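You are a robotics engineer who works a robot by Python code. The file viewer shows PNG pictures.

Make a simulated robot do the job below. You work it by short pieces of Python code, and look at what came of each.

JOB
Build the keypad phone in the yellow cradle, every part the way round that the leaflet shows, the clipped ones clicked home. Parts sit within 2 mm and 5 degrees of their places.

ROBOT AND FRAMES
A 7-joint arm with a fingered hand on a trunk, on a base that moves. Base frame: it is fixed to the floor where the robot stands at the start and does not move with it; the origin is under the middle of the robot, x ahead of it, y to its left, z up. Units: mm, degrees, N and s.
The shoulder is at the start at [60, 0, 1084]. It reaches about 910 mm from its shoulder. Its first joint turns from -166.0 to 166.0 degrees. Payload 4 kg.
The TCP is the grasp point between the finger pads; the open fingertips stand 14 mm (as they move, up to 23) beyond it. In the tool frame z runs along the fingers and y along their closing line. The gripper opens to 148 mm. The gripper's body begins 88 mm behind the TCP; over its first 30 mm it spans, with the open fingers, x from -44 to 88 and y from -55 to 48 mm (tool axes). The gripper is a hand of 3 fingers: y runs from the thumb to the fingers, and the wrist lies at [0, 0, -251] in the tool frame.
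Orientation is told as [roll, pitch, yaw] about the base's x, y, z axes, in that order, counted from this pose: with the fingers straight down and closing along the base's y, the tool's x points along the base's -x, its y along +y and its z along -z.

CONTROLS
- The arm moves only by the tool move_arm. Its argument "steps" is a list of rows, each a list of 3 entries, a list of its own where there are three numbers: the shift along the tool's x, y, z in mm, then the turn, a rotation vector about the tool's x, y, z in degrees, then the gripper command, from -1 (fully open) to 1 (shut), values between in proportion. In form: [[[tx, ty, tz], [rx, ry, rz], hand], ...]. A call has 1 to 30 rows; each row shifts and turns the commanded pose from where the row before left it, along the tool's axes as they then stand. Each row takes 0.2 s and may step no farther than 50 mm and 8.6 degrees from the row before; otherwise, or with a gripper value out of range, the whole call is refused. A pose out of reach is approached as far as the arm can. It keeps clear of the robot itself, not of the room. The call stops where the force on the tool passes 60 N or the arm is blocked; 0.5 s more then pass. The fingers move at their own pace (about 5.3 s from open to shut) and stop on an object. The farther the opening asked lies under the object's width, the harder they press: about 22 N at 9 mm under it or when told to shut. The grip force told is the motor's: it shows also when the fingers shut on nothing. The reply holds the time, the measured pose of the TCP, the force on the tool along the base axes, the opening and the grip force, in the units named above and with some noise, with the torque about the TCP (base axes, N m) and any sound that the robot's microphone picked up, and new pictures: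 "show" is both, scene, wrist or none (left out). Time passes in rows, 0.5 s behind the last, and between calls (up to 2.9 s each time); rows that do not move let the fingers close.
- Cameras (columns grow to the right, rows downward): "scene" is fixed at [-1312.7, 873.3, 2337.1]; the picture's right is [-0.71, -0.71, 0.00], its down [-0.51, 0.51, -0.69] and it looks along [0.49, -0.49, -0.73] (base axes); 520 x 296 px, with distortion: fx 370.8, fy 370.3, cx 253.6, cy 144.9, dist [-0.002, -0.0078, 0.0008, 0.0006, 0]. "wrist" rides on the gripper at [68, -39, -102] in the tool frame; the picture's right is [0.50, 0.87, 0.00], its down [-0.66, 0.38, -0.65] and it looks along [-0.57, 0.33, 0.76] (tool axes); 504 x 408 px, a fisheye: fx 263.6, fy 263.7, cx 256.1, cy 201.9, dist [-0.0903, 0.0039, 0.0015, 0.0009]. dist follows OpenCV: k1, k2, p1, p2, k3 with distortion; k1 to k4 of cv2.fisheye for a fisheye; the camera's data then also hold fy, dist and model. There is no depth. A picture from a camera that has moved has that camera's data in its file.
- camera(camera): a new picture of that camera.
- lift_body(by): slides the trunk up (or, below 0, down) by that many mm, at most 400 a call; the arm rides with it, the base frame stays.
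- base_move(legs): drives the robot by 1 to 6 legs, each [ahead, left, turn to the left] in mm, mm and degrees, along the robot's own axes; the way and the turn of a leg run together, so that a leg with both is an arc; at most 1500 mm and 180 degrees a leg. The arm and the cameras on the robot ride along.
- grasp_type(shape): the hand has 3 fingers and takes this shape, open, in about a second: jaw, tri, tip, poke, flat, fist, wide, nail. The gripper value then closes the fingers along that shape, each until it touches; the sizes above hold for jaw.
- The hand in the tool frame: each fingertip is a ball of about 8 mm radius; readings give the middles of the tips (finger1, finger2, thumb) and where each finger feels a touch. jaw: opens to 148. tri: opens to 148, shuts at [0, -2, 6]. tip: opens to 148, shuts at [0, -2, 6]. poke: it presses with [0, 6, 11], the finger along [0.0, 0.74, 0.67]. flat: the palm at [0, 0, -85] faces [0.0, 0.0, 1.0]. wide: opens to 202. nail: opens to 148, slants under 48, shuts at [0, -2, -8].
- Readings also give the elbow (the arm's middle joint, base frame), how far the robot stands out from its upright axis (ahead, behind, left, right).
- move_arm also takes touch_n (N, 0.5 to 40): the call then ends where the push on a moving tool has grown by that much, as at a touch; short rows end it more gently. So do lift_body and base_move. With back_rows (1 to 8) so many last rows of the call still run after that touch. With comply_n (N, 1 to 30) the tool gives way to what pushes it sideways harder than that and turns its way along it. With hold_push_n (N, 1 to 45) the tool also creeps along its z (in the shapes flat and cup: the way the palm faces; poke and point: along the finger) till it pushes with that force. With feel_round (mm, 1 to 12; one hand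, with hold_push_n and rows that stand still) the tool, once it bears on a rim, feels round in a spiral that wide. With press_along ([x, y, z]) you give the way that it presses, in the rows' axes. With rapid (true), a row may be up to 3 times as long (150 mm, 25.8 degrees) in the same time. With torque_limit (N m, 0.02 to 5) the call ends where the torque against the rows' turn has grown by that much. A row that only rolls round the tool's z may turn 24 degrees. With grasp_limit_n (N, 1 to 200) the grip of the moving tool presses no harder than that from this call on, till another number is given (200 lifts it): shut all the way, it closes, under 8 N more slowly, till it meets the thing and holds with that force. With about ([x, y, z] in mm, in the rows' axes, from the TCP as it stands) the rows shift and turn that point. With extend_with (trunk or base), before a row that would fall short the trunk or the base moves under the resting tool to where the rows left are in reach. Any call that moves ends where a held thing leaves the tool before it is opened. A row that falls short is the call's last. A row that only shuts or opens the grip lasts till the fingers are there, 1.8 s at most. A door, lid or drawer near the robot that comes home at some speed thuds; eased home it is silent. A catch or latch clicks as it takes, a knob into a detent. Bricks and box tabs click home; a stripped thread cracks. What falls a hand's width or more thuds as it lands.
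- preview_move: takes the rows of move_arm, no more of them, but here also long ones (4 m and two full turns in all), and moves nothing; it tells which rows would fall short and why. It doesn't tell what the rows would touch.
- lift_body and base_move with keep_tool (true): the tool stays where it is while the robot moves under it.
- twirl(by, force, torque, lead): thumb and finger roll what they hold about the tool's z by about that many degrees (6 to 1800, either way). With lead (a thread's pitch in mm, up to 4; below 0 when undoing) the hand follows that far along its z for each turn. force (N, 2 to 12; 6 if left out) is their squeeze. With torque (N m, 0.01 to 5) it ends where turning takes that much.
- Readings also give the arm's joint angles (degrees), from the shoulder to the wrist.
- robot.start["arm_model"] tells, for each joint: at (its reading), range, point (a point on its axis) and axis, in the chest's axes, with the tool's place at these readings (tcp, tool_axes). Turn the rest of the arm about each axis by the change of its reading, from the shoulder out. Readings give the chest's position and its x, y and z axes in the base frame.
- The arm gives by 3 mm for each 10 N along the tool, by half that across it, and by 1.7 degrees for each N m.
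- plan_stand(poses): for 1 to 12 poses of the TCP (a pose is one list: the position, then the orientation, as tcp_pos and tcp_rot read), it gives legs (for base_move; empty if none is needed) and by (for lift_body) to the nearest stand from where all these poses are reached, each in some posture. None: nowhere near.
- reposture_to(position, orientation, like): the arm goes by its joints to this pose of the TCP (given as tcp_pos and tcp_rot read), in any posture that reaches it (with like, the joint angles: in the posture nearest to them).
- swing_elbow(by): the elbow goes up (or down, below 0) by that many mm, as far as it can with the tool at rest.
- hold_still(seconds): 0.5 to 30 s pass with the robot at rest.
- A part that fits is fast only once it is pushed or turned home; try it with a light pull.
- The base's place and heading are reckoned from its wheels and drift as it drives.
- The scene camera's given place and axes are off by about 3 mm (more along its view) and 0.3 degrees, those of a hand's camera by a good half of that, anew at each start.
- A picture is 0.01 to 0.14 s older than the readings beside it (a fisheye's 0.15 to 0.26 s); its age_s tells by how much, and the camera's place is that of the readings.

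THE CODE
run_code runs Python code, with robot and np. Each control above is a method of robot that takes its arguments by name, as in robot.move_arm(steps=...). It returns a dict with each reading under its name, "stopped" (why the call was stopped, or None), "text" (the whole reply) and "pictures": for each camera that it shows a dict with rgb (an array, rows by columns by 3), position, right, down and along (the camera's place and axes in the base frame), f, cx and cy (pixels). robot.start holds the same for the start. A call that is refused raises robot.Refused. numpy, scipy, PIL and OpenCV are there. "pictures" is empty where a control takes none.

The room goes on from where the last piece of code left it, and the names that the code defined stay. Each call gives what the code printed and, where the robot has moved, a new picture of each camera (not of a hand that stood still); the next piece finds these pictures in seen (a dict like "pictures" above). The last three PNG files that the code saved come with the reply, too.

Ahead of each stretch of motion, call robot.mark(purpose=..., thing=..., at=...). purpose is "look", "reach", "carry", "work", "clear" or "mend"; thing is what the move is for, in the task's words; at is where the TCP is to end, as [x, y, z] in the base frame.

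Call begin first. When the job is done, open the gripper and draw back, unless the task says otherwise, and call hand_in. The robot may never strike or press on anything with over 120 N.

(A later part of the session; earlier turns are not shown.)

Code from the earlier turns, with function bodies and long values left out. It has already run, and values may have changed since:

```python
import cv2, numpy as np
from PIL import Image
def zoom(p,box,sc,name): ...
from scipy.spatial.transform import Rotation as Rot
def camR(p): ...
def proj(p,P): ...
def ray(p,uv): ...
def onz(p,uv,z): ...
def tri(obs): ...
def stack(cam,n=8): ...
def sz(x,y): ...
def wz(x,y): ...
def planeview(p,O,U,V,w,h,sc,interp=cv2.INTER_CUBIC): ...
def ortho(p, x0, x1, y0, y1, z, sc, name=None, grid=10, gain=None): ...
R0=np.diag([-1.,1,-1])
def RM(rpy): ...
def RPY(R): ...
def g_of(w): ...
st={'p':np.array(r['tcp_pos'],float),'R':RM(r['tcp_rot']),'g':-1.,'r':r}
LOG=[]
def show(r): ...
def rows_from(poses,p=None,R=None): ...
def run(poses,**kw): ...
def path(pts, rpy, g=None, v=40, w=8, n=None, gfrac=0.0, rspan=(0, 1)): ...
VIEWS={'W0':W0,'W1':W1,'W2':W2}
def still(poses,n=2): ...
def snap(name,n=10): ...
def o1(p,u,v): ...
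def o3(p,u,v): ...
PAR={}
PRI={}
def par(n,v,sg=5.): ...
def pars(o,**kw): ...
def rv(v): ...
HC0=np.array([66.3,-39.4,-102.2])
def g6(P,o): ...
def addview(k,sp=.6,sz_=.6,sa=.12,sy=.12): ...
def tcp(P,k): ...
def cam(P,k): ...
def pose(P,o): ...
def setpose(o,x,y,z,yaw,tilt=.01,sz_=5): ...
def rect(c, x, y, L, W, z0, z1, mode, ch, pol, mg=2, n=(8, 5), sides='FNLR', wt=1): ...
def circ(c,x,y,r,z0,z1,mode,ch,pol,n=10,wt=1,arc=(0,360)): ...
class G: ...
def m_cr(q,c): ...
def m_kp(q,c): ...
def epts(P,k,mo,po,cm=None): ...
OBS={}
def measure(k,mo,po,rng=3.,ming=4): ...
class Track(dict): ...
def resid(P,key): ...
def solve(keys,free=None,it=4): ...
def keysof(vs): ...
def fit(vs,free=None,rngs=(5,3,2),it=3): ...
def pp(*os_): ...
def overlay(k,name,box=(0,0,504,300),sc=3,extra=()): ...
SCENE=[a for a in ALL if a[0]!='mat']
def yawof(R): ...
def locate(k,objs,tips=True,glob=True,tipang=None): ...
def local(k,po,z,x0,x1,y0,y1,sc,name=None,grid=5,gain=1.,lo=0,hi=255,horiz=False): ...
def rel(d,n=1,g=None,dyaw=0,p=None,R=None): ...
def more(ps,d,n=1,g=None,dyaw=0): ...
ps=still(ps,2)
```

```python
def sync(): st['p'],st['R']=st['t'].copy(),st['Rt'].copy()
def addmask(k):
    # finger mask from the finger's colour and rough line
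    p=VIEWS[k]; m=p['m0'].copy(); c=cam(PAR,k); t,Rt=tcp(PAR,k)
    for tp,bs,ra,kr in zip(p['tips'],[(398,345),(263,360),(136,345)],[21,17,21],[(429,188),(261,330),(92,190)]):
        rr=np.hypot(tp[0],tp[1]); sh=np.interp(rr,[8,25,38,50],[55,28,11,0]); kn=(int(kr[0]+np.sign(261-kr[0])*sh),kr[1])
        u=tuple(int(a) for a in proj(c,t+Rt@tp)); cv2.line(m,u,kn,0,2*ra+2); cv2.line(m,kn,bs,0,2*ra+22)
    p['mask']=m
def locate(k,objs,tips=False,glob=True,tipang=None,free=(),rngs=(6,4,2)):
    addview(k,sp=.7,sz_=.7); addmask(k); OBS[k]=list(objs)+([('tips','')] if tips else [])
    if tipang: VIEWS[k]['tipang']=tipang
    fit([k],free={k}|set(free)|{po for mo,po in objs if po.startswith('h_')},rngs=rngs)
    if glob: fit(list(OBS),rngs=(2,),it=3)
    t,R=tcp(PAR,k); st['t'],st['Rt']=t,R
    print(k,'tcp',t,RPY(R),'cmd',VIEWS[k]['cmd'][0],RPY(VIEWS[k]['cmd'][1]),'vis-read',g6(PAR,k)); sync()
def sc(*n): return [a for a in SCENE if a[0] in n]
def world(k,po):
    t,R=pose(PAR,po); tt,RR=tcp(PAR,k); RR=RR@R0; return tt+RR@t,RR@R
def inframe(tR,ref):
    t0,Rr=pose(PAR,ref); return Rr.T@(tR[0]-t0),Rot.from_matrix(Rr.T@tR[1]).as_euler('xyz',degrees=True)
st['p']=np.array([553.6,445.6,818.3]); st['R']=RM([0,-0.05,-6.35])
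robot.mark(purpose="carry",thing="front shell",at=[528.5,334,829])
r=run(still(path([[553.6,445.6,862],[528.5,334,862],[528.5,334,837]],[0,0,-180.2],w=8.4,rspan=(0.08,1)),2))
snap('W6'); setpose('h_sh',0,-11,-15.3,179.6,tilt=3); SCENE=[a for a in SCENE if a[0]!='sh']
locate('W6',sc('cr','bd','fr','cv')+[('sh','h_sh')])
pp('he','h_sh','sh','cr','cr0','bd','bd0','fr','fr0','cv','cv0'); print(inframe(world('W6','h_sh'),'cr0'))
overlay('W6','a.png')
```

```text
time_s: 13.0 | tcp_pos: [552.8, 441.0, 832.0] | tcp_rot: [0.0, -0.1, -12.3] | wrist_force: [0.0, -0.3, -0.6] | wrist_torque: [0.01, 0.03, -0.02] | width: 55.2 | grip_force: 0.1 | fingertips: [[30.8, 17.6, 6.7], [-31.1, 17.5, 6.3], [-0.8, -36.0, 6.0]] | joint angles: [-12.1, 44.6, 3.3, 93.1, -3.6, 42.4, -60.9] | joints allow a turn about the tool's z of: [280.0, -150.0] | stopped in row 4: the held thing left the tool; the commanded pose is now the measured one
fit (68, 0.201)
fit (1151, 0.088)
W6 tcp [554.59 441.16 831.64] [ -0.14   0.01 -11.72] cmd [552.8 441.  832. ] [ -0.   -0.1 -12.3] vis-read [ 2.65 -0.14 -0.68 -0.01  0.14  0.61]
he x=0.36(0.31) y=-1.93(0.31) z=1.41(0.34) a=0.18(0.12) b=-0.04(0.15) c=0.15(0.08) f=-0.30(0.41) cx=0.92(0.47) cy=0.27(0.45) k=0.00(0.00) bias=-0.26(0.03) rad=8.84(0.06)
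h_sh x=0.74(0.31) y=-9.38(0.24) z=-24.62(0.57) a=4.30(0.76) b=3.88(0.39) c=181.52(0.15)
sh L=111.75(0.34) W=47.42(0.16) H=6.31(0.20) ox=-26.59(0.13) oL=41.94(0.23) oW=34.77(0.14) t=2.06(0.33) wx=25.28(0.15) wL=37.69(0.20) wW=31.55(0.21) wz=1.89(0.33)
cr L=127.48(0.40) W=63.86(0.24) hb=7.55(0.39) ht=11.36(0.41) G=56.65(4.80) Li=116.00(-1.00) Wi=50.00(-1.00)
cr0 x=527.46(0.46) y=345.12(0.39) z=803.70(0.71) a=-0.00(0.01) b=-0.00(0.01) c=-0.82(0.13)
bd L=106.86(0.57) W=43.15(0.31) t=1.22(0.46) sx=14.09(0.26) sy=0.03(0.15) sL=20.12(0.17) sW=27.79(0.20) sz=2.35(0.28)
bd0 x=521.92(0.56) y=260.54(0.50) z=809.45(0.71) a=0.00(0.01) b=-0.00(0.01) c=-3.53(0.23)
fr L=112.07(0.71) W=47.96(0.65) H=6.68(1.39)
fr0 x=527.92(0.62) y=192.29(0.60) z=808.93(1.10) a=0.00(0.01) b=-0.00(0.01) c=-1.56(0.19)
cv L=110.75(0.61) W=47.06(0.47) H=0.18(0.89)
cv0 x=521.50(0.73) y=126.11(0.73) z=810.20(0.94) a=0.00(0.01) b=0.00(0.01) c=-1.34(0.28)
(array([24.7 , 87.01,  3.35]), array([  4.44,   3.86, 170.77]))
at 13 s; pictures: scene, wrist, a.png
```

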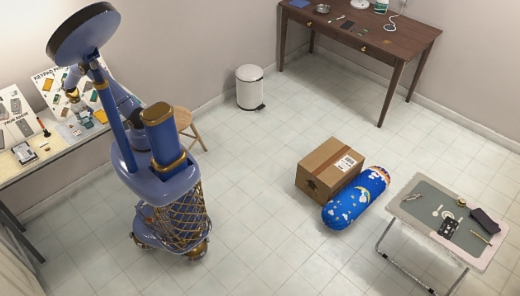

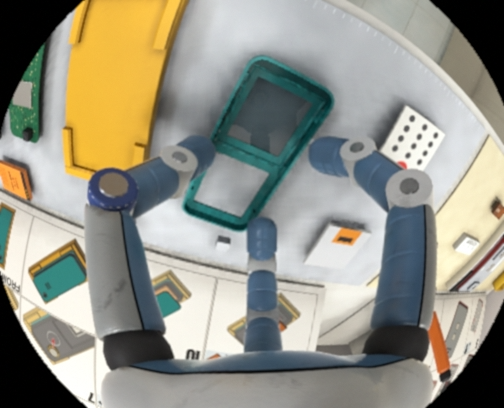

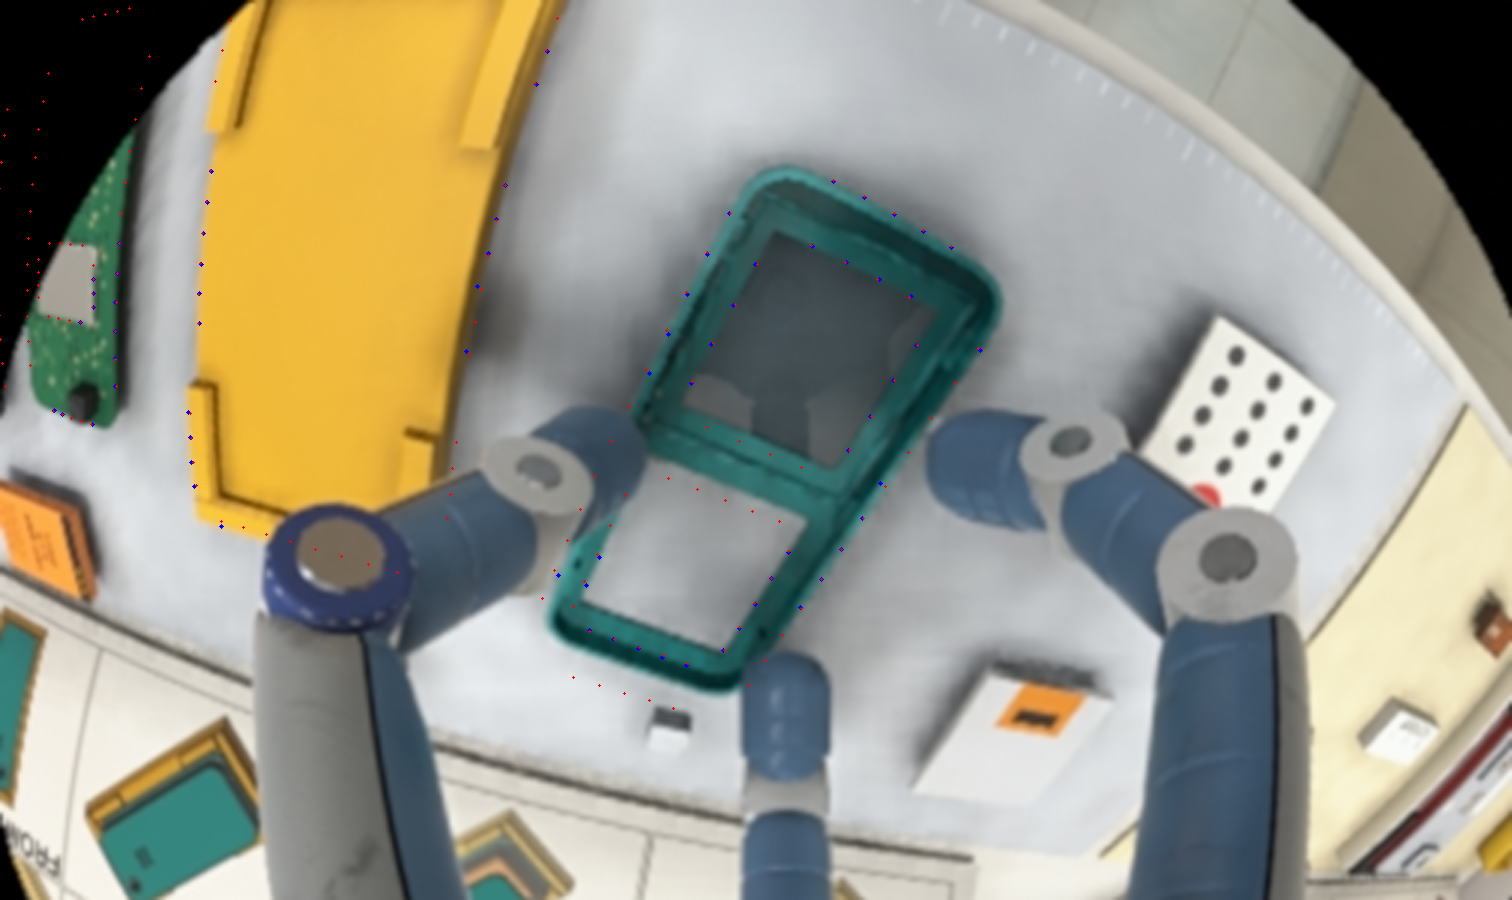

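```python
setpose('sh1',551.6,434.4,802.3,173.2)
OBS['W6']=sc('cr','bd','kp','dp')+[('sh','sh1')]
for a in 'xyzabc': PAR['W6.'+a]=0; PRI['W6.'+a]=(0,PRI['W6.'+a][1]*2)
fit([k for k in OBS if k!='W6'],rngs=(2,))
fit(['W6'],free={'W6','sh1'},rngs=(6,4,2)); fit(list(OBS),rngs=(2,))
pp('he','W6','sh','sh0','sh1','cr0')
def side(k,i,off=0,sc=8,r0=0,r1=100,z0=-60,z1=25):
    cm=cam(PAR,k); t,R=tcp(PAR,k); tp=VIEWS[k]['tips'][i]; e=np.array([[.866,.5,0],[-.866,.5,0],[0,-1,0]][i]); n=np.cross([0,0,1],e); n*=np.sign(n@HC0)
    cm['f32']=np.clip(cm['f32']*1.35,0,255)
    im=planeview(cm,t+R@(e*r0+np.array([0,0,z0])+n*(off+tp@n)),R@e,R[:,2],r1-r0,z1-z0,sc).copy()
    c=(int((tp@e-r0)*sc),int((tp[2]-z0)*sc)); cv2.circle(im,c,8*sc,(255,0,0),1); cv2.circle(im,c,2,(255,0,0),-1)
    for z in range(z0,z1,10): cv2.putText(im,str(z),(0,(z-z0)*sc+4),0,.4,(255,0,0))
    return im
Image.fromarray(np.vstack([np.hstack([side(k,i,sc=7) for i in(0,2)]) for k in('W3','W6')])).save('a.png')
overlay('W6','b.png')
```

```text
fit (1079, 0.087)
fit (120, 0.092)
fit (1199, 0.085)
he x=0.54(0.31) y=-1.98(0.31) z=1.57(0.34) a=0.07(0.12) b=-0.09(0.15) c=0.17(0.08) f=-0.20(0.41) cx=0.79(0.47) cy=0.31(0.44) k=0.00(0.00) bias=-0.25(0.03) rad=8.83(0.06)
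W6 x=-0.55(0.38) y=0.83(0.37) z=-0.21(0.39) a=0.00(0.08) b=-0.03(0.10) c=1.81(0.07)
sh L=112.04(0.35) W=47.50(0.16) H=6.25(0.20) ox=-26.55(0.12) oL=42.02(0.23) oW=34.93(0.13) t=2.05(0.32) wx=25.48(0.15) wL=37.60(0.19) wW=31.61(0.21) wz=2.18(0.35)
sh0 x=551.63(0.49) y=434.26(0.42) z=801.96(0.69) a=-0.00(0.01) b=0.00(0.01) c=173.08(0.12)
sh1 x=551.03(0.50) y=433.90(0.43) z=802.15(0.70) a=0.00(0.01) b=0.00(0.01) c=172.58(0.14)
cr0 x=528.41(0.48) y=345.05(0.41) z=803.07(0.74) a=-0.00(0.01) b=0.00(0.01) c=-0.69(0.13)
Traceback (most recent call last):
  File "code17", line 15, in <module>
    Image.fromarray(np.vstack([np.hstack([side(k,i,sc=7) for i in(0,2)]) for k in('W3','W6')])).save('a.png')
                                          ~~~~^^^^^^^^^^
  File "code17", line 9, in side
    cm=cam(PAR,k); t,R=tcp(PAR,k); tp=VIEWS[k]['tips'][i]; e=np.array([[.866,.5,0],[-.866,.5,0],[0,-1,0]][i]); n=np.cross([0,0,1],e); n*=np.sign(n@HC0)
                                                                                                                                      ^^^^^^^^^^^^^^^^^
numpy._core._exceptions._UFuncOutputCastingError: Cannot cast ufunc 'multiply' output from dtype('float64') to dtype('int64') with casting rule 'same_kind'
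at 13 s; pictures: none, as the robot has not moved
```

```python
def side(k,i,off=0,sc=8,r0=0,r1=100,z0=-60,z1=25):
    cm=cam(PAR,k); t,R=tcp(PAR,k); tp=VIEWS[k]['tips'][i]; e=np.array([[.866,.5,0],[-.866,.5,0],[0,-1.,0]][i]); n=np.cross([0,0,1.],e); n*=np.sign(n@HC0)
    cm['f32']=np.clip(cm['f32']*1.35,0,255)
    im=planeview(cm,t+R@(e*r0+np.array([0,0,z0])+n*(off+tp@n)),R@e,R[:,2],r1-r0,z1-z0,sc).copy()
    c=(int((tp@e-r0)*sc),int((tp[2]-z0)*sc)); cv2.circle(im,c,8*sc,(255,0,0),1); cv2.circle(im,c,2,(255,0,0),-1)
    for z in range(z0,z1,10): cv2.putText(im,str(z),(0,(z-z0)*sc+4),0,.4,(255,0,0))
    return im
Image.fromarray(np.vstack([np.hstack([side(k,i,sc=7) for i in(0,2)]) for k in('W3','W6')])).save('a.png')
print(LOG[-1]['text']); print(LOG[-2]['text'])
```

```text
time_s: 13.0
tcp_pos: [552.8, 441.0, 832.0]
tcp_rot: [0.0, -0.1, -12.3]
wrist_force: [0.0, -0.3, -0.6]
wrist_torque: [0.01, 0.03, -0.02]
width: 55.2
grip_force: 0.1
shape: jaw
fingertips: [[30.8, 17.6, 6.7], [-31.1, 17.5, 6.3], [-0.8, -36.0, 6.0]]
joint angles: [-12.1, 44.6, 3.3, 93.1, -3.6, 42.4, -60.9]
elbow: [315.4, 372.9, 1297.3]
joints allow a turn about the tool's z of: [280.0, -150.0]
trunk travel left (down, up): [-519.0, 71.0]
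robot x, y, heading: [3.7, 313.3, -0.2]
stands out: [623.0, 285.0, 339.0, 282.0]
chest position: [1.3, 317.4, 1082.7]
chest axes: [[1.0, -0.0048, -0.0002], [0.0048, 1.0, -0.0001], [0.0002, 0.0001, 1.0]]
stopped in row 4: the held thing left the tool; the commanded pose is now the measured one
time_s: 11.8
tcp_pos: [553.9, 445.9, 817.8]
tcp_rot: [-0.1, 0.0, -6.3]
wrist_force: [-0.8, -0.6, 0.9]
mean force: [0.24, -0.03, 0.01]
wrist_torque: [0.03, -0.02, 0.01]
width: 63.3
grip_force: 5.6
shape: jaw
fingertips: [[31.6, 19.3, 4.7], [-31.9, 19.8, 6.0], [-0.4, -40.1, 6.2]]
touch: [[32.8, 13.5, 8.8], [-31.9, 12.9, 8.7], [0.2, -35.1, 9.5]]
joint angles: [-11.8, 46.5, 4.4, 92.4, -5.1, 41.3, -65.3]
elbow: [326.2, 377.2, 1287.8]
joints allow a turn about the tool's z of: [280.0, -140.0]
trunk travel left (down, up): [-519.0, 71.0]
robot x, y, heading: [3.7, 313.3, -0.2]
stands out: [623.0, 285.0, 339.0, 282.0]
chest position: [1.2, 317.4, 1082.7]
chest axes: [[1.0, -0.0048, -0.0001], [0.0048, 1.0, -0.0001], [0.0001, 0.0001, 1.0]]
at 13 s; pictures: a.png
```

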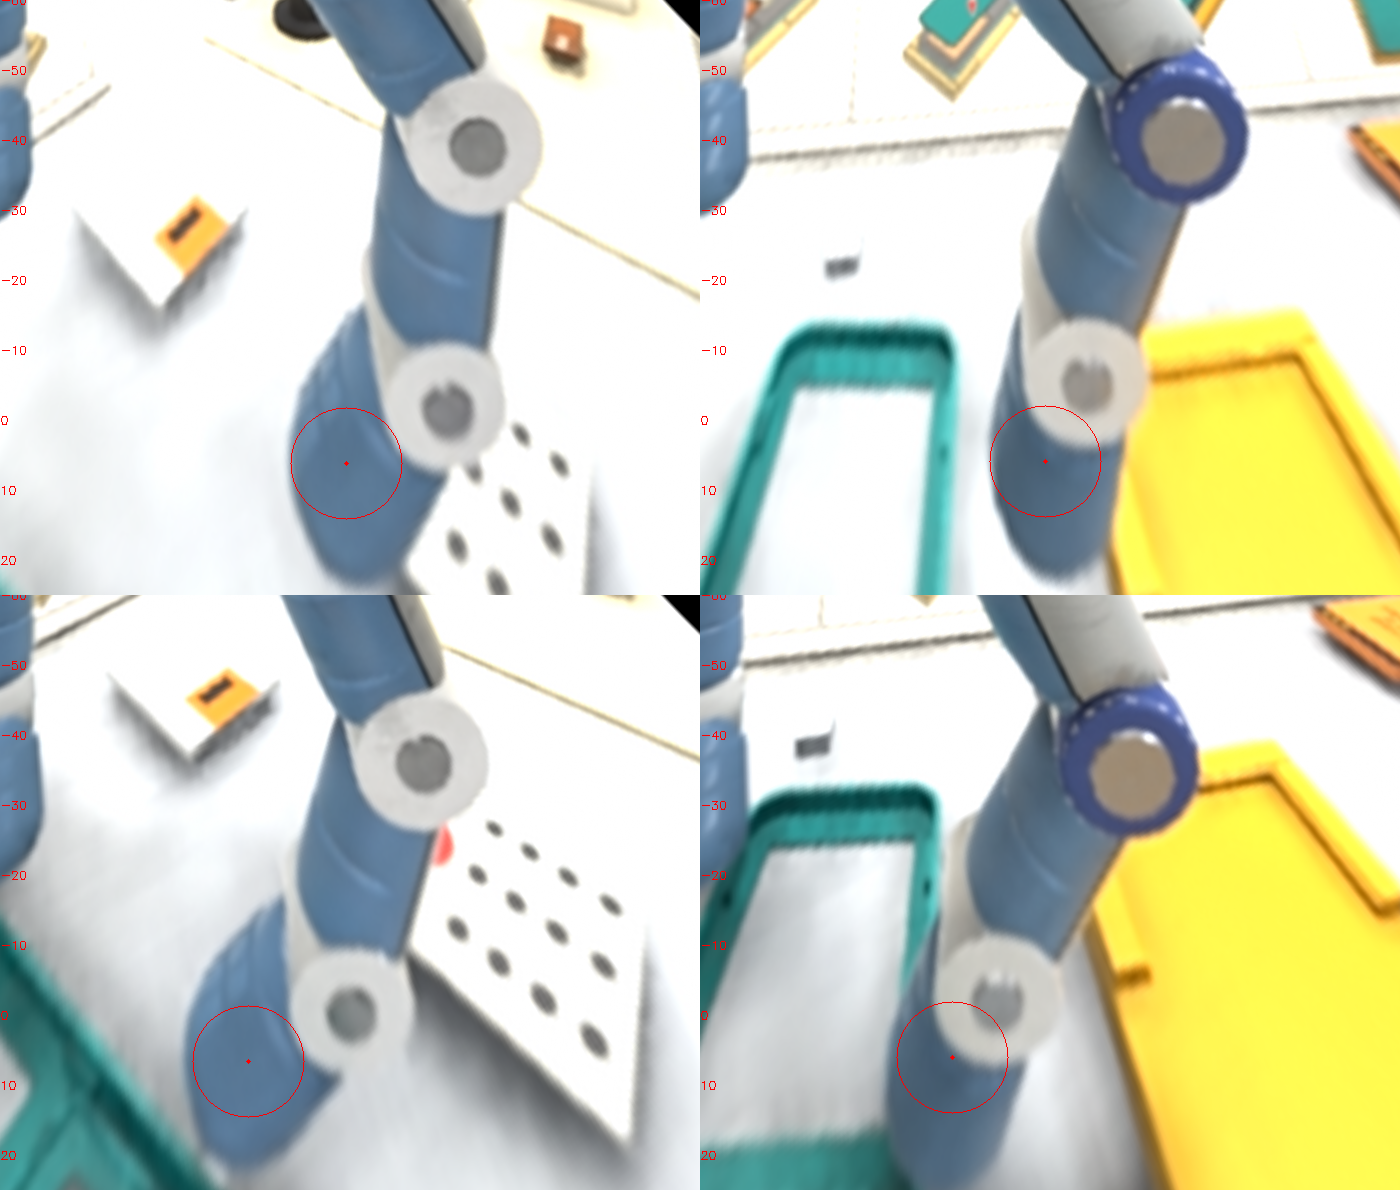

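```python
def path(pts,rpy,g=None,v=40,w=8.4,n=None,gfrac=0.0,rspan=(0,1)):
    g=st['g'] if g is None else g
    P=np.array([st['p']]+[np.array(a,float) for a in pts]); e0=RPY(st['R']); e1=np.array(rpy,float)
    if e0[2]>120: e0[2]-=360
    from math import comb
    k=len(P)-1; t=np.linspace(0,1,400)
    C=sum(comb(k,i)*(t**i*(1-t)**(k-i))[:,None]*P[i] for i in range(k+1))
    s=np.r_[0,np.cumsum(np.linalg.norm(np.diff(C,axis=0),axis=1))]+t*1e-6; s/=s[-1]
    for N in range(n or 1,31):
        u=np.arange(1,N+1)/N; u=0.65*u+0.35*(3*u*u-2*u**3)
        out=[]
        for a in u:
            b=np.clip((a-rspan[0])/(rspan[1]-rspan[0]),0,1)
            out.append((np.array([np.interp(a,s,C[:,j]) for j in range(3)]),RM(e0+(e1-e0)*b),g if a>gfrac else st['g']))
        rw=rows_from(out)
        if max(np.linalg.norm(x[0]) for x in rw)<=v and max(np.linalg.norm(x[1]) for x in rw)<=w: break
    return out
st['p']=np.array([552.6,441.0,832.0]); st['R']=RM([0,-0.05,-12.3])
robot.mark(purpose="mend",thing="front shell",at=[581,430,818])
r=run(still(path([[578,431,835],[581,430,828]],[0,0,82.6],g=g_of(69)),2))
snap('W7'); locate('W7',sc('cr','kp','dp')+[('sh','sh1')],tips=True)
pp('he','tip0','tip1','tip2','sh','sh1','cr0','kp','kp0','dp','dp0')
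overlay('W7','a.png')
```

```text
time_s: 16.2 | tcp_pos: [580.3, 430.2, 828.8] | tcp_rot: [-0.1, 0.3, 82.4] | wrist_force: [-0.1, 0.1, 0.3] | mean force: [-0.55, 0.21, -0.25] | wrist_torque: [0.0, 0.01, -0.01] | width: 67.9 | grip_force: 0.2 | fingertips: [[37.6, 21.0, 6.3], [-37.4, 21.4, 6.0], [0.1, -42.5, 6.5]] | joint angles: [4.6, 51.4, 26.2, 86.2, -27.6, 49.0, -141.3] | joints allow a turn about the tool's z of: [360.0, -50.0]
fit (158, 0.313)
fit (1357, 0.093)
W7 tcp [581.   429.38 829.21] [-0.11  0.29 82.42] cmd [581. 430. 828.] [ 0.   0.  82.6] vis-read [ 0.48 -0.08  0.34 -0.03  0.01  0.04]
he x=0.73(0.27) y=-2.12(0.27) z=1.72(0.31) a=-0.06(0.10) b=-0.13(0.12) c=0.15(0.07) f=-0.21(0.38) cx=0.68(0.38) cy=0.55(0.41) k=0.00(0.00) bias=-0.25(0.03) rad=8.85(0.05)
tip0 x=0.64(0.20) y=0.35(0.21) z=0.19(0.24)
tip1 x=0.11(0.23) y=0.46(0.20) z=-0.36(0.24)
tip2 x=-0.65(0.21) y=-0.82(0.20) z=0.18(0.24)
sh L=112.02(0.27) W=47.45(0.13) H=6.50(0.12) ox=-26.81(0.08) oL=41.80(0.15) oW=34.87(0.12) t=1.54(0.21) wx=25.14(0.09) wL=37.84(0.15) wW=31.80(0.17) wz=1.30(0.16)
sh1 x=551.00(0.37) y=433.91(0.37) z=802.15(0.58) a=0.00(0.01) b=-0.00(0.01) c=172.59(0.11)
cr0 x=528.35(0.39) y=345.01(0.36) z=803.14(0.62) a=-0.00(0.01) b=-0.00(0.01) c=-0.83(0.11)
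kp L=47.15(0.20) W=39.91(0.17) rx=14.81(0.16) rr=6.05(0.11) dx=-19.00(-1.00) dy=12.20(-1.00) dp=7.60(-1.00) dr=2.00(-1.00)
kp0 x=506.65(0.40) y=521.19(0.49) z=812.48(0.58) a=0.00(0.01) b=-0.00(0.01) c=0.68(0.21)
dp L=45.89(4.15) W=37.86(0.40) ox=-15.07(2.79) oL=16.30(4.54) oW=19.20(0.13) oz=0.22(0.20)
dp0 x=600.79(2.11) y=522.21(0.53) z=811.68(0.60) a=-0.00(0.01) b=0.00(0.01) c=3.69(0.33)
at 16 s; pictures: scene, wrist, a.png
```

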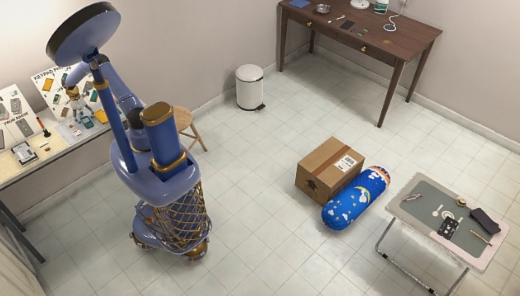

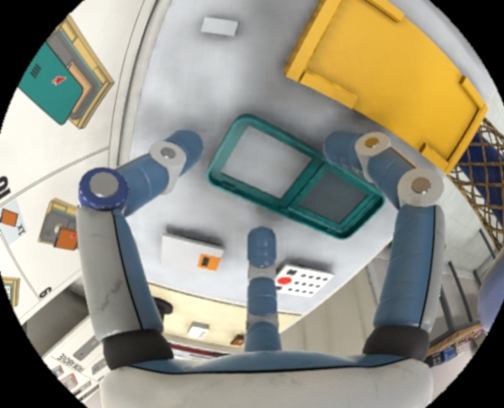

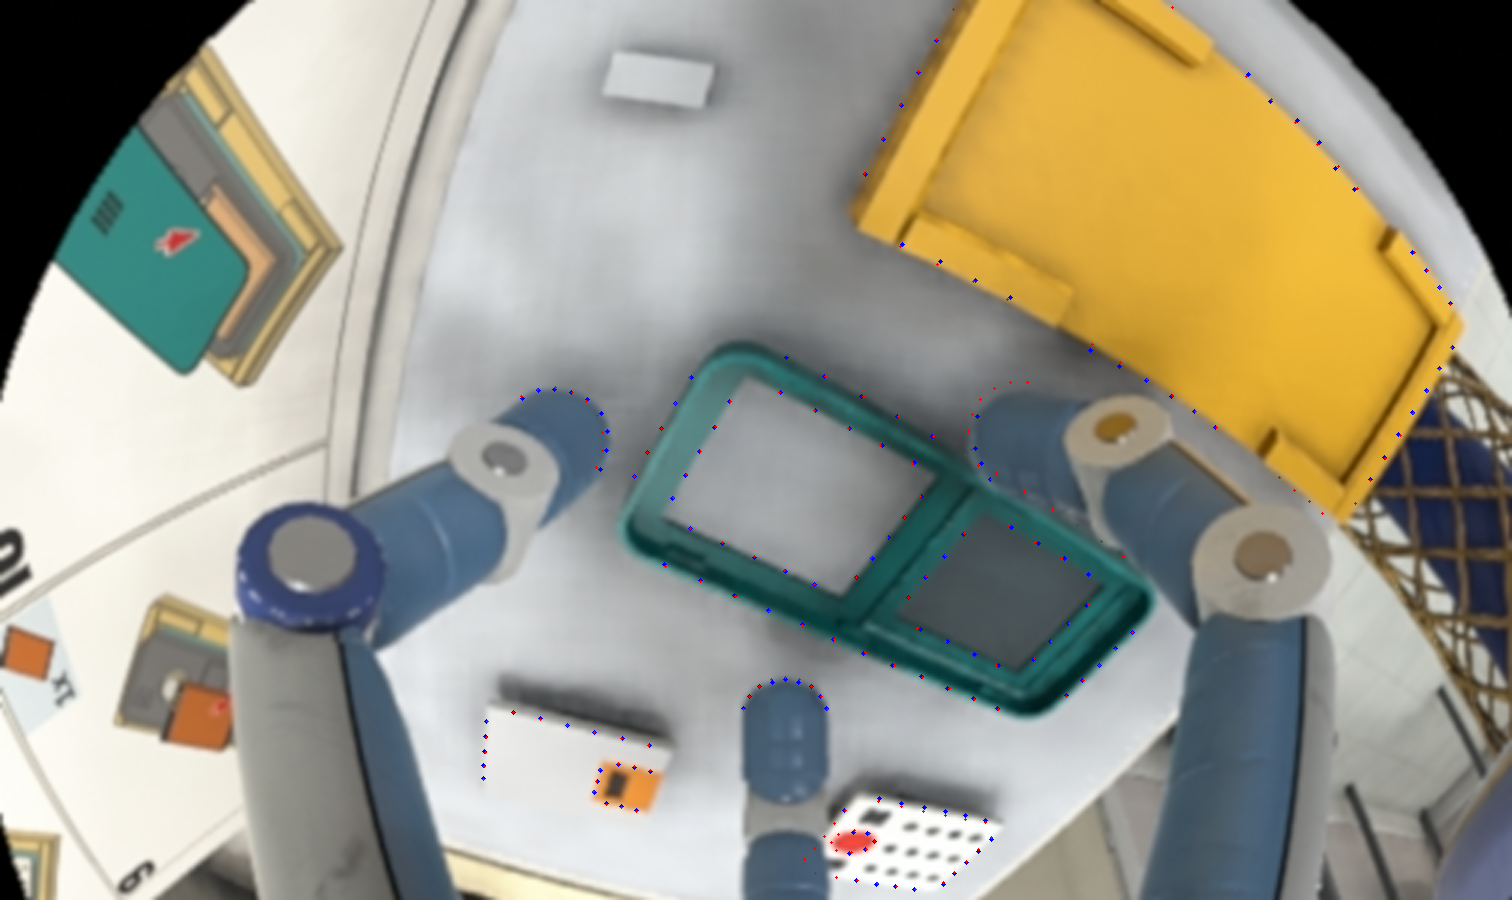

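```python
ps=path([[581.0,430.0,821]],[0,0,82.6],n=2,g=g_of(64)); ps=more(ps,[0,0,-6],6)
r=run(ps,touch_n=3)
r=run(rel([0,0,0],4,g=g_of(50)),hold_push_n=3,grasp_limit_n=5)
```

```text
time_s: 18.3 | tcp_pos: [580.7, 430.2, 818.4] | tcp_rot: [0.1, -0.2, 82.7] | wrist_force: [0.0, -0.2, 1.0] | wrist_torque: [0.04, 0.06, 0.02] | width: 64.4 | grip_force: 0.1 | fingertips: [[35.1, 19.8, 5.3], [-34.6, 19.4, 5.9], [-0.1, -40.1, 5.2]] | touch: [[35.9, 18.7, 15.1], [-34.1, 21.6, 15.2], -] | joint angles: [4.7, 52.7, 26.1, 86.0, -27.9, 47.9, -141.7] | joints allow a turn about the tool's z of: [360.0, -50.0] | stopped in row 8: the force on the tool changed by as much as was asked; the commanded pose now lies on the row's line, as far along as the tool got
time_s: 20.2 | tcp_pos: [580.7, 430.3, 818.3] | tcp_rot: [0.1, -0.2, 82.7] | wrist_force: [0.1, -0.9, 2.9] | mean force: [-0.08, -0.21, 2.67] | wrist_torque: [0.01, 0.03, 0.02] | width: 52.0 | grip_force: 4.9 | fingertips: [[30.1, 17.8, 5.2], [-28.4, 16.5, 6.5], [0.4, -32.0, 5.3]] | touch: [[25.6, 16.8, 7.8], [-24.1, 16.2, 8.6], [0.6, -26.4, 7.2]] | joint angles: [4.7, 52.8, 26.1, 85.9, -27.9, 47.9, -141.6] | joints allow a turn about the tool's z of: [360.0, -50.0]
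at 20 s; pictures: scene, wrist
```

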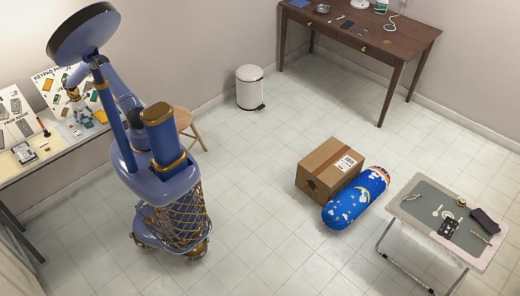

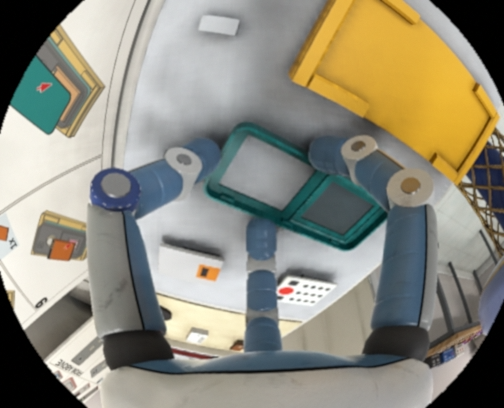

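```python
robot.mark(purpose="carry",thing="front shell",at=[498,345.5,830])
ps=rel([0,0,3],2); ps=more(ps,[0,0,6],2)
r=run(still(ps,2))
snap('W8'); setpose('h_sh',0,30,-15.5,90,tilt=3)
if not r['stopped']:
    locate('W8',sc('cr','kp','dp')+[('sh','h_sh')],glob=False); pp('h_sh'); overlay('W8','a.png')
```

```text
time_s: 21.5 | tcp_pos: [581.0, 430.4, 826.5] | tcp_rot: [0.1, -0.2, 82.7] | wrist_force: [0.6, 0.3, 0.3] | mean force: [-0.34, -0.08, -0.27] | wrist_torque: [0.01, -0.04, 0.02] | width: 49.9 | grip_force: 0.1 | fingertips: [[28.1, 15.9, 6.5], [-27.6, 16.0, 6.3], [-0.3, -33.3, 6.4]] | joint angles: [5.0, 51.8, 26.5, 86.2, -27.6, 48.5, -141.8] | joints allow a turn about the tool's z of: [360.0, -50.0] | stopped in row 6: the held thing left the tool; the commanded pose is now the measured one
at 21 s; pictures: scene, wrist
```

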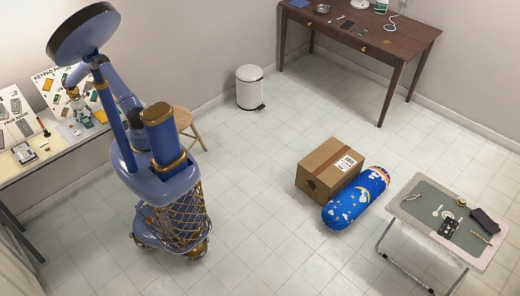

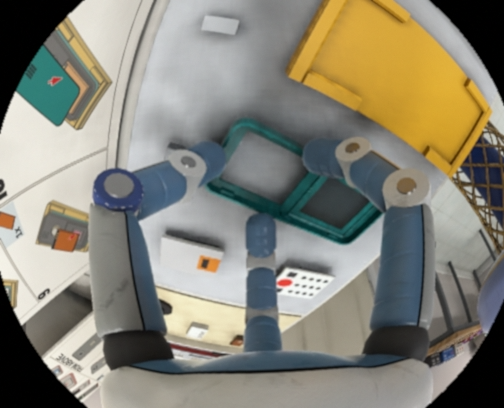

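```python
robot.mark(purpose="mend",thing="front shell",at=[581,430,810])
r=run(rel([0,0,14],2))
r=robot.grasp_type(shape='nail'); show(r); st['g']=-1
r=run(still(rel([0,0,-10],10,g=g_of(62)),3))
snap('W9'); setpose('sh2',551.0,433.9,802.2,172.6)
locate('W9',sc('cr','kp','dp')+[('sh','sh2')],free={'sh2'}); pp('sh2')
Image.fromarray(np.hstack([side('W9',i,sc=7) for i in(0,2)])).save('a.png')
```

```text
time_s: 22.3 | tcp_pos: [581.2, 429.2, 840.7] | tcp_rot: [0.0, -0.2, 82.7] | wrist_force: [-0.5, -0.8, -0.4] | wrist_torque: [0.0, 0.0, -0.02] | width: 50.5 | grip_force: 0.0 | fingertips: [[28.9, 16.8, 6.3], [-28.7, 16.9, 5.8], [-0.3, -33.3, 6.4]] | joint angles: [5.5, 50.3, 27.1, 86.4, -27.1, 49.9, -142.2] | joints allow a turn about the tool's z of: [360.0, -50.0]
time_s: 23.2 | tcp_pos: [581.0, 429.2, 840.8] | tcp_rot: [0.1, -0.2, 82.7] | wrist_force: [0.2, -0.3, 0.0] | wrist_torque: [0.01, 0.02, 0.01] | width: 138.9 | grip_force: 0.0 | fingertips: [[68.5, 40.0, 7.1], [-69.7, 40.8, 6.6], [0.2, -79.1, 6.0]] | joint angles: [5.5, 50.4, 27.1, 86.4, -27.1, 49.9, -142.2]
time_s: 26.1 | tcp_pos: [580.5, 428.2, 830.0] | tcp_rot: [0.1, -0.2, 82.7] | wrist_force: [0.4, 0.2, -0.9] | mean force: [-0.02, -0.01, -0.33] | wrist_torque: [-0.01, -0.01, 0.0] | width: 61.5 | grip_force: 0.1 | fingertips: [[33.4, 19.7, 0.6], [-34.2, 19.6, 0.0], [0.5, -39.7, -0.1]] | joint angles: [5.2, 51.4, 26.7, 86.2, -27.5, 49.0, -142.0] | joints allow a turn about the tool's z of: [360.0, -50.0]
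fit (131, 0.154)
fit (1489, 0.096)
W9 tcp [581.14 428.95 830.32] [ 0.01 -0.16 82.66] cmd [581.  430.4 830.5] [ 0.1 -0.2 82.7] vis-read [ 0.58  1.04 -0.32 -0.07 -0.03 -0.04]
sh2 x=551.36(0.33) y=434.26(0.35) z=802.47(0.54) a=0.00(0.01) b=-0.00(0.01) c=172.85(0.14)
at 26 s; pictures: scene, wrist, a.png
```

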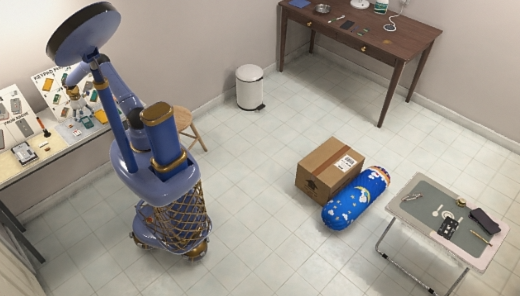

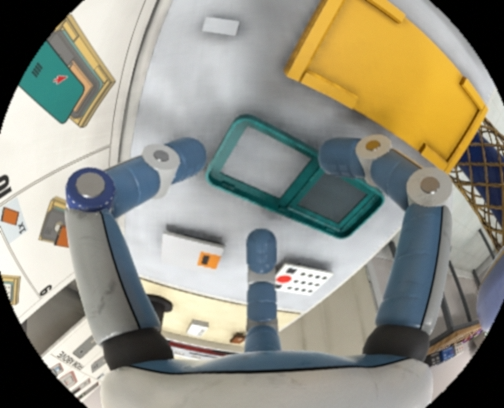

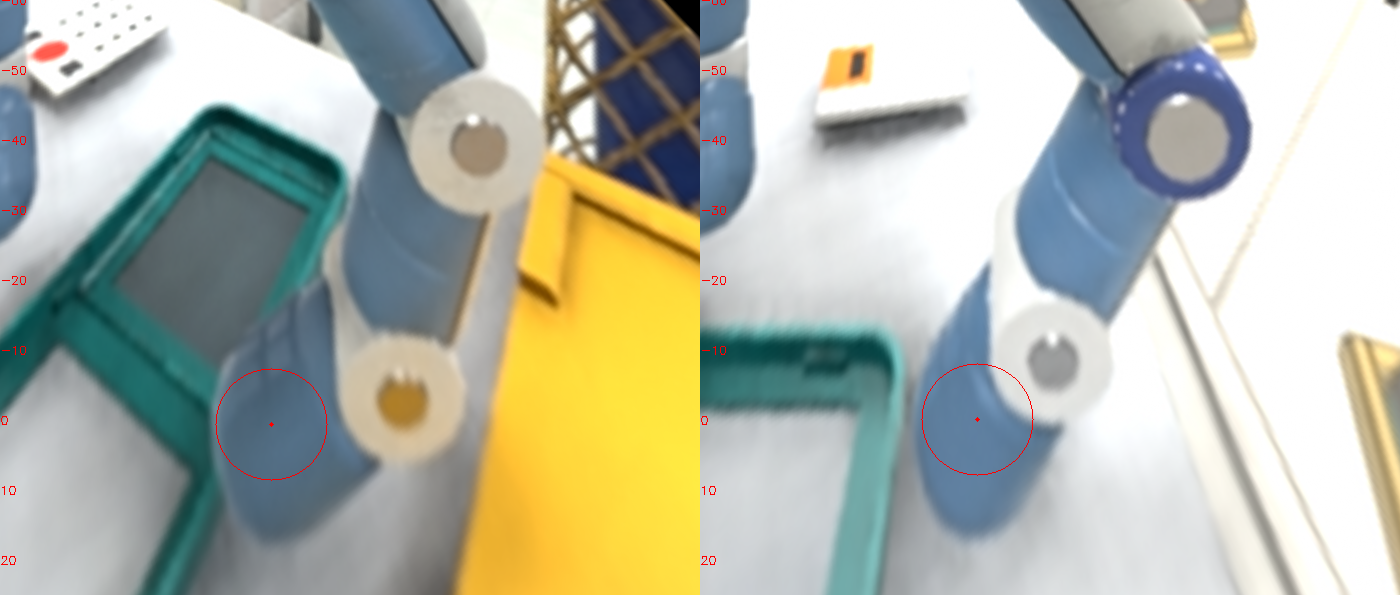

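```python
ps=path([[579.6,430.7,818]],[0,0,82.85],n=3,g=g_of(58.9)); ps=more(ps,[0,0,-12],10)
r=run(ps,touch_n=3)
snap('W10'); locate('W10',sc('cr','kp','dp')+[('sh','sh2')],glob=False); OBS.pop('W10'); overlay('W10','a.png',extra=[('sh','sh2')])
```

```text
time_s: 29.0 | tcp_pos: [580.0, 433.2, 810.5] | tcp_rot: [0.0, -0.3, 82.9] | wrist_force: [-0.5, -0.7, 2.4] | wrist_torque: [-0.01, -0.05, 0.0] | width: 58.4 | grip_force: 0.1 | fingertips: [[33.0, 19.7, -2.6], [-32.8, 19.4, -0.9], [-0.6, -36.4, -1.6]] | touch: [-, -, [1.1, -37.1, 7.7]] | joint angles: [4.4, 53.3, 25.9, 86.4, -28.5, 46.8, -141.0] | joints allow a turn about the tool's z of: [360.0, -50.0] | stopped in row 12: the force on the tool changed by as much as was asked; the commanded pose now lies on the row's line, as far along as the tool got
fit (114, 0.162)
W10 tcp [580.35 430.53 810.49] [-0.09 -0.48 82.56] cmd [580.  433.2 810.5] [ 0.  -0.3 82.9] vis-read [-0.16 -1.48 -0.79  0.21 -0.02 -0.28]
at 29 s; pictures: scene, wrist, a.png
```

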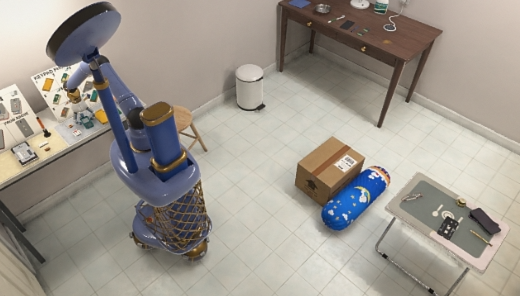

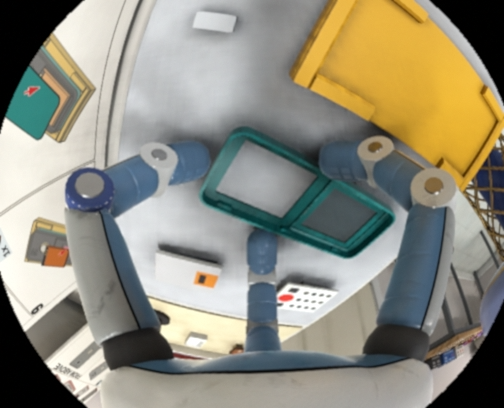

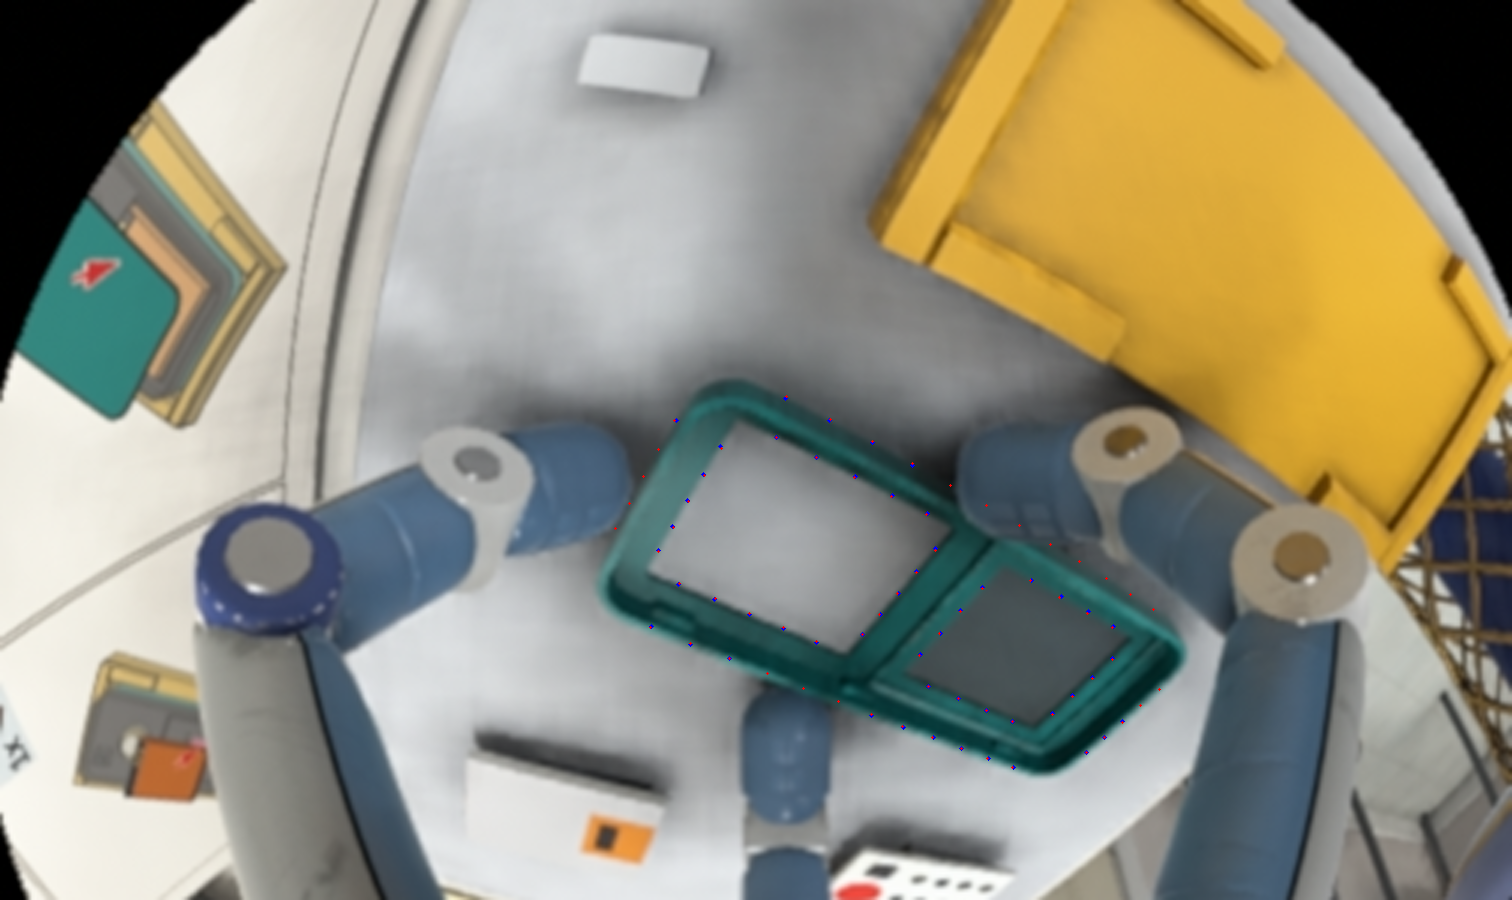

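```python
r=run(still(rel([0,0,-3.2],2,g=g_of(54.5)),3),grasp_limit_n=8)
snap('W11'); locate('W11',sc('cr','kp','dp')+[('sh','h_sh')],glob=False); OBS.pop('W11'); pp('h_sh'); zoom(VIEWS['W11'],(160,100,410,290),5,'a.png')
```

```text
time_s: 30.4 | tcp_pos: [577.8, 431.9, 809.2] | tcp_rot: [0.1, -0.3, 82.9] | wrist_force: [-0.5, -0.7, 5.3] | mean force: [0.59, -0.5, 4.36] | wrist_torque: [0.0, 0.0, 0.0] | width: 55.9 | grip_force: 3.7 | fingertips: [[30.6, 16.9, -3.2], [-30.1, 16.5, -3.3], [0.0, -33.9, -3.3]] | touch: [[25.2, 17.4, -0.4], [-24.6, 17.4, 1.3], [0.8, -30.1, 2.2]] | joint angles: [4.4, 53.5, 25.9, 86.5, -28.5, 46.6, -141.0] | joints allow a turn about the tool's z of: [360.0, -50.0]
fit (77, 0.095)
W11 tcp [579.44 431.63 808.43] [ 0.02 -0.27 82.63] cmd [580.35 430.53 807.29] [-0.09 -0.48 82.56] vis-read [ 1.09  0.64 -0.89 -0.03  0.   -0.21]
h_sh x=1.82(0.52) y=30.47(0.27) z=-17.69(0.72) a=-0.65(0.84) b=0.93(0.55) c=90.13(0.33)
at 30 s; pictures: scene, wrist, a.png
```

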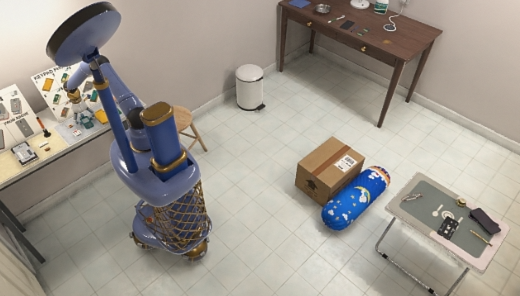

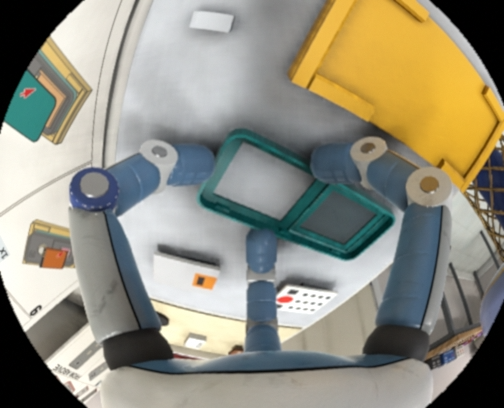

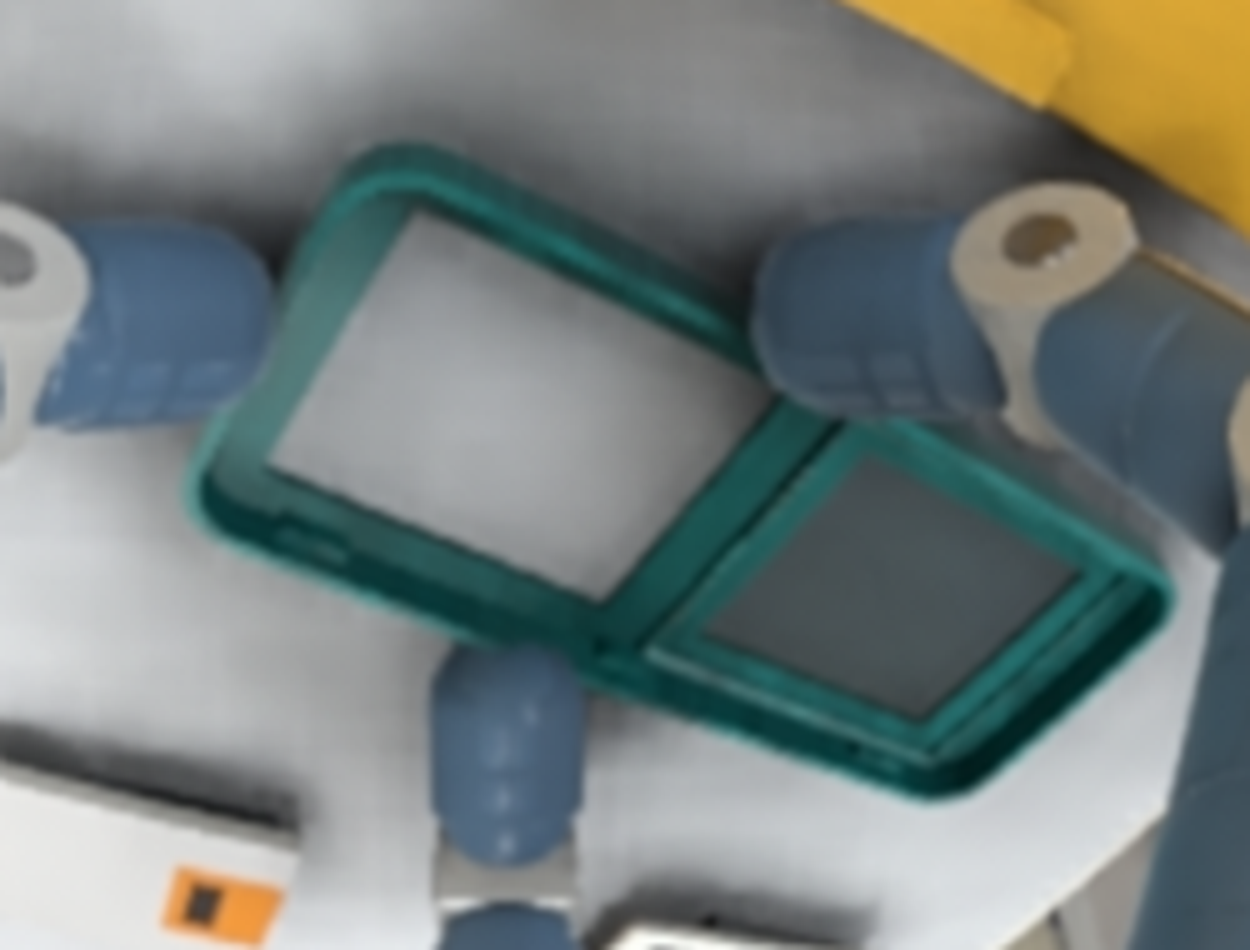

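```python
def held(k,mo,po,scene,keep=False):
    locate(k,scene+[(mo,po)],glob=False); pp(po); t,R=world(k,po); print('world',t,Rot.from_matrix(R).as_euler('xyz',degrees=True))
    if not keep: VIEWS[k]['obs']=OBS.pop(k)
setpose('h_sh',0,29,-6,90,tilt=3); held('W11','sh','h_sh',sc('cr','kp','dp'))
robot.mark(purpose="carry",thing="front shell",at=[499,345.5,821])
r=run(still(rel([0,0,5],3),1))
snap('W12'); held('W12','sh','h_sh',sc('cr','kp','dp')); zoom(VIEWS['W12'],(160,100,410,290),5,'a.png')
```

```text
fit (106, 0.126)
W11 tcp [579.44 431.63 808.43] [ 0.02 -0.27 82.63] cmd [580.35 430.53 807.29] [-0.09 -0.48 82.56] vis-read [ 1.09  0.64 -0.89 -0.03  0.   -0.21]
h_sh x=0.55(0.13) y=28.44(0.10) z=-6.52(0.20) a=-0.10(0.26) b=-0.33(0.16) c=90.78(0.13)
world [551.31 435.85 801.92] [ -0.37  -0.35 173.41]
time_s: 31.5 | tcp_pos: [578.0, 431.4, 811.0] | tcp_rot: [0.0, -0.1, 82.9] | wrist_force: [0.2, 0.5, -0.4] | wrist_torque: [0.0, 0.02, -0.01] | width: 56.6 | grip_force: 5.5 | fingertips: [[30.6, 16.9, -3.2], [-29.6, 17.6, -1.5], [0.0, -33.9, -3.3]] | touch: [[23.0, 16.8, -1.4], [-24.2, 17.1, 0.3], [-0.3, -28.2, -1.8]] | joint angles: [4.5, 53.2, 26.0, 86.5, -28.4, 46.9, -141.0] | joints allow a turn about the tool's z of: [360.0, -50.0]
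fit (111, 0.155)
W12 tcp [579.03 431.86 811.2 ] [ 0.13 -0.25 82.66] cmd [579.44 431.63 813.43] [ 0.02 -0.27 82.63] vis-read [ 0.51  0.52 -0.41  0.13  0.11 -0.15]
h_sh x=1.06(0.16) y=28.88(0.12) z=-8.24(0.24) a=-0.05(0.29) b=0.96(0.17) c=90.41(0.14)
world [550.5  436.64 803.03] [ -0.3    0.83 173.07]
at 32 s; pictures: scene, wrist, a.png
```

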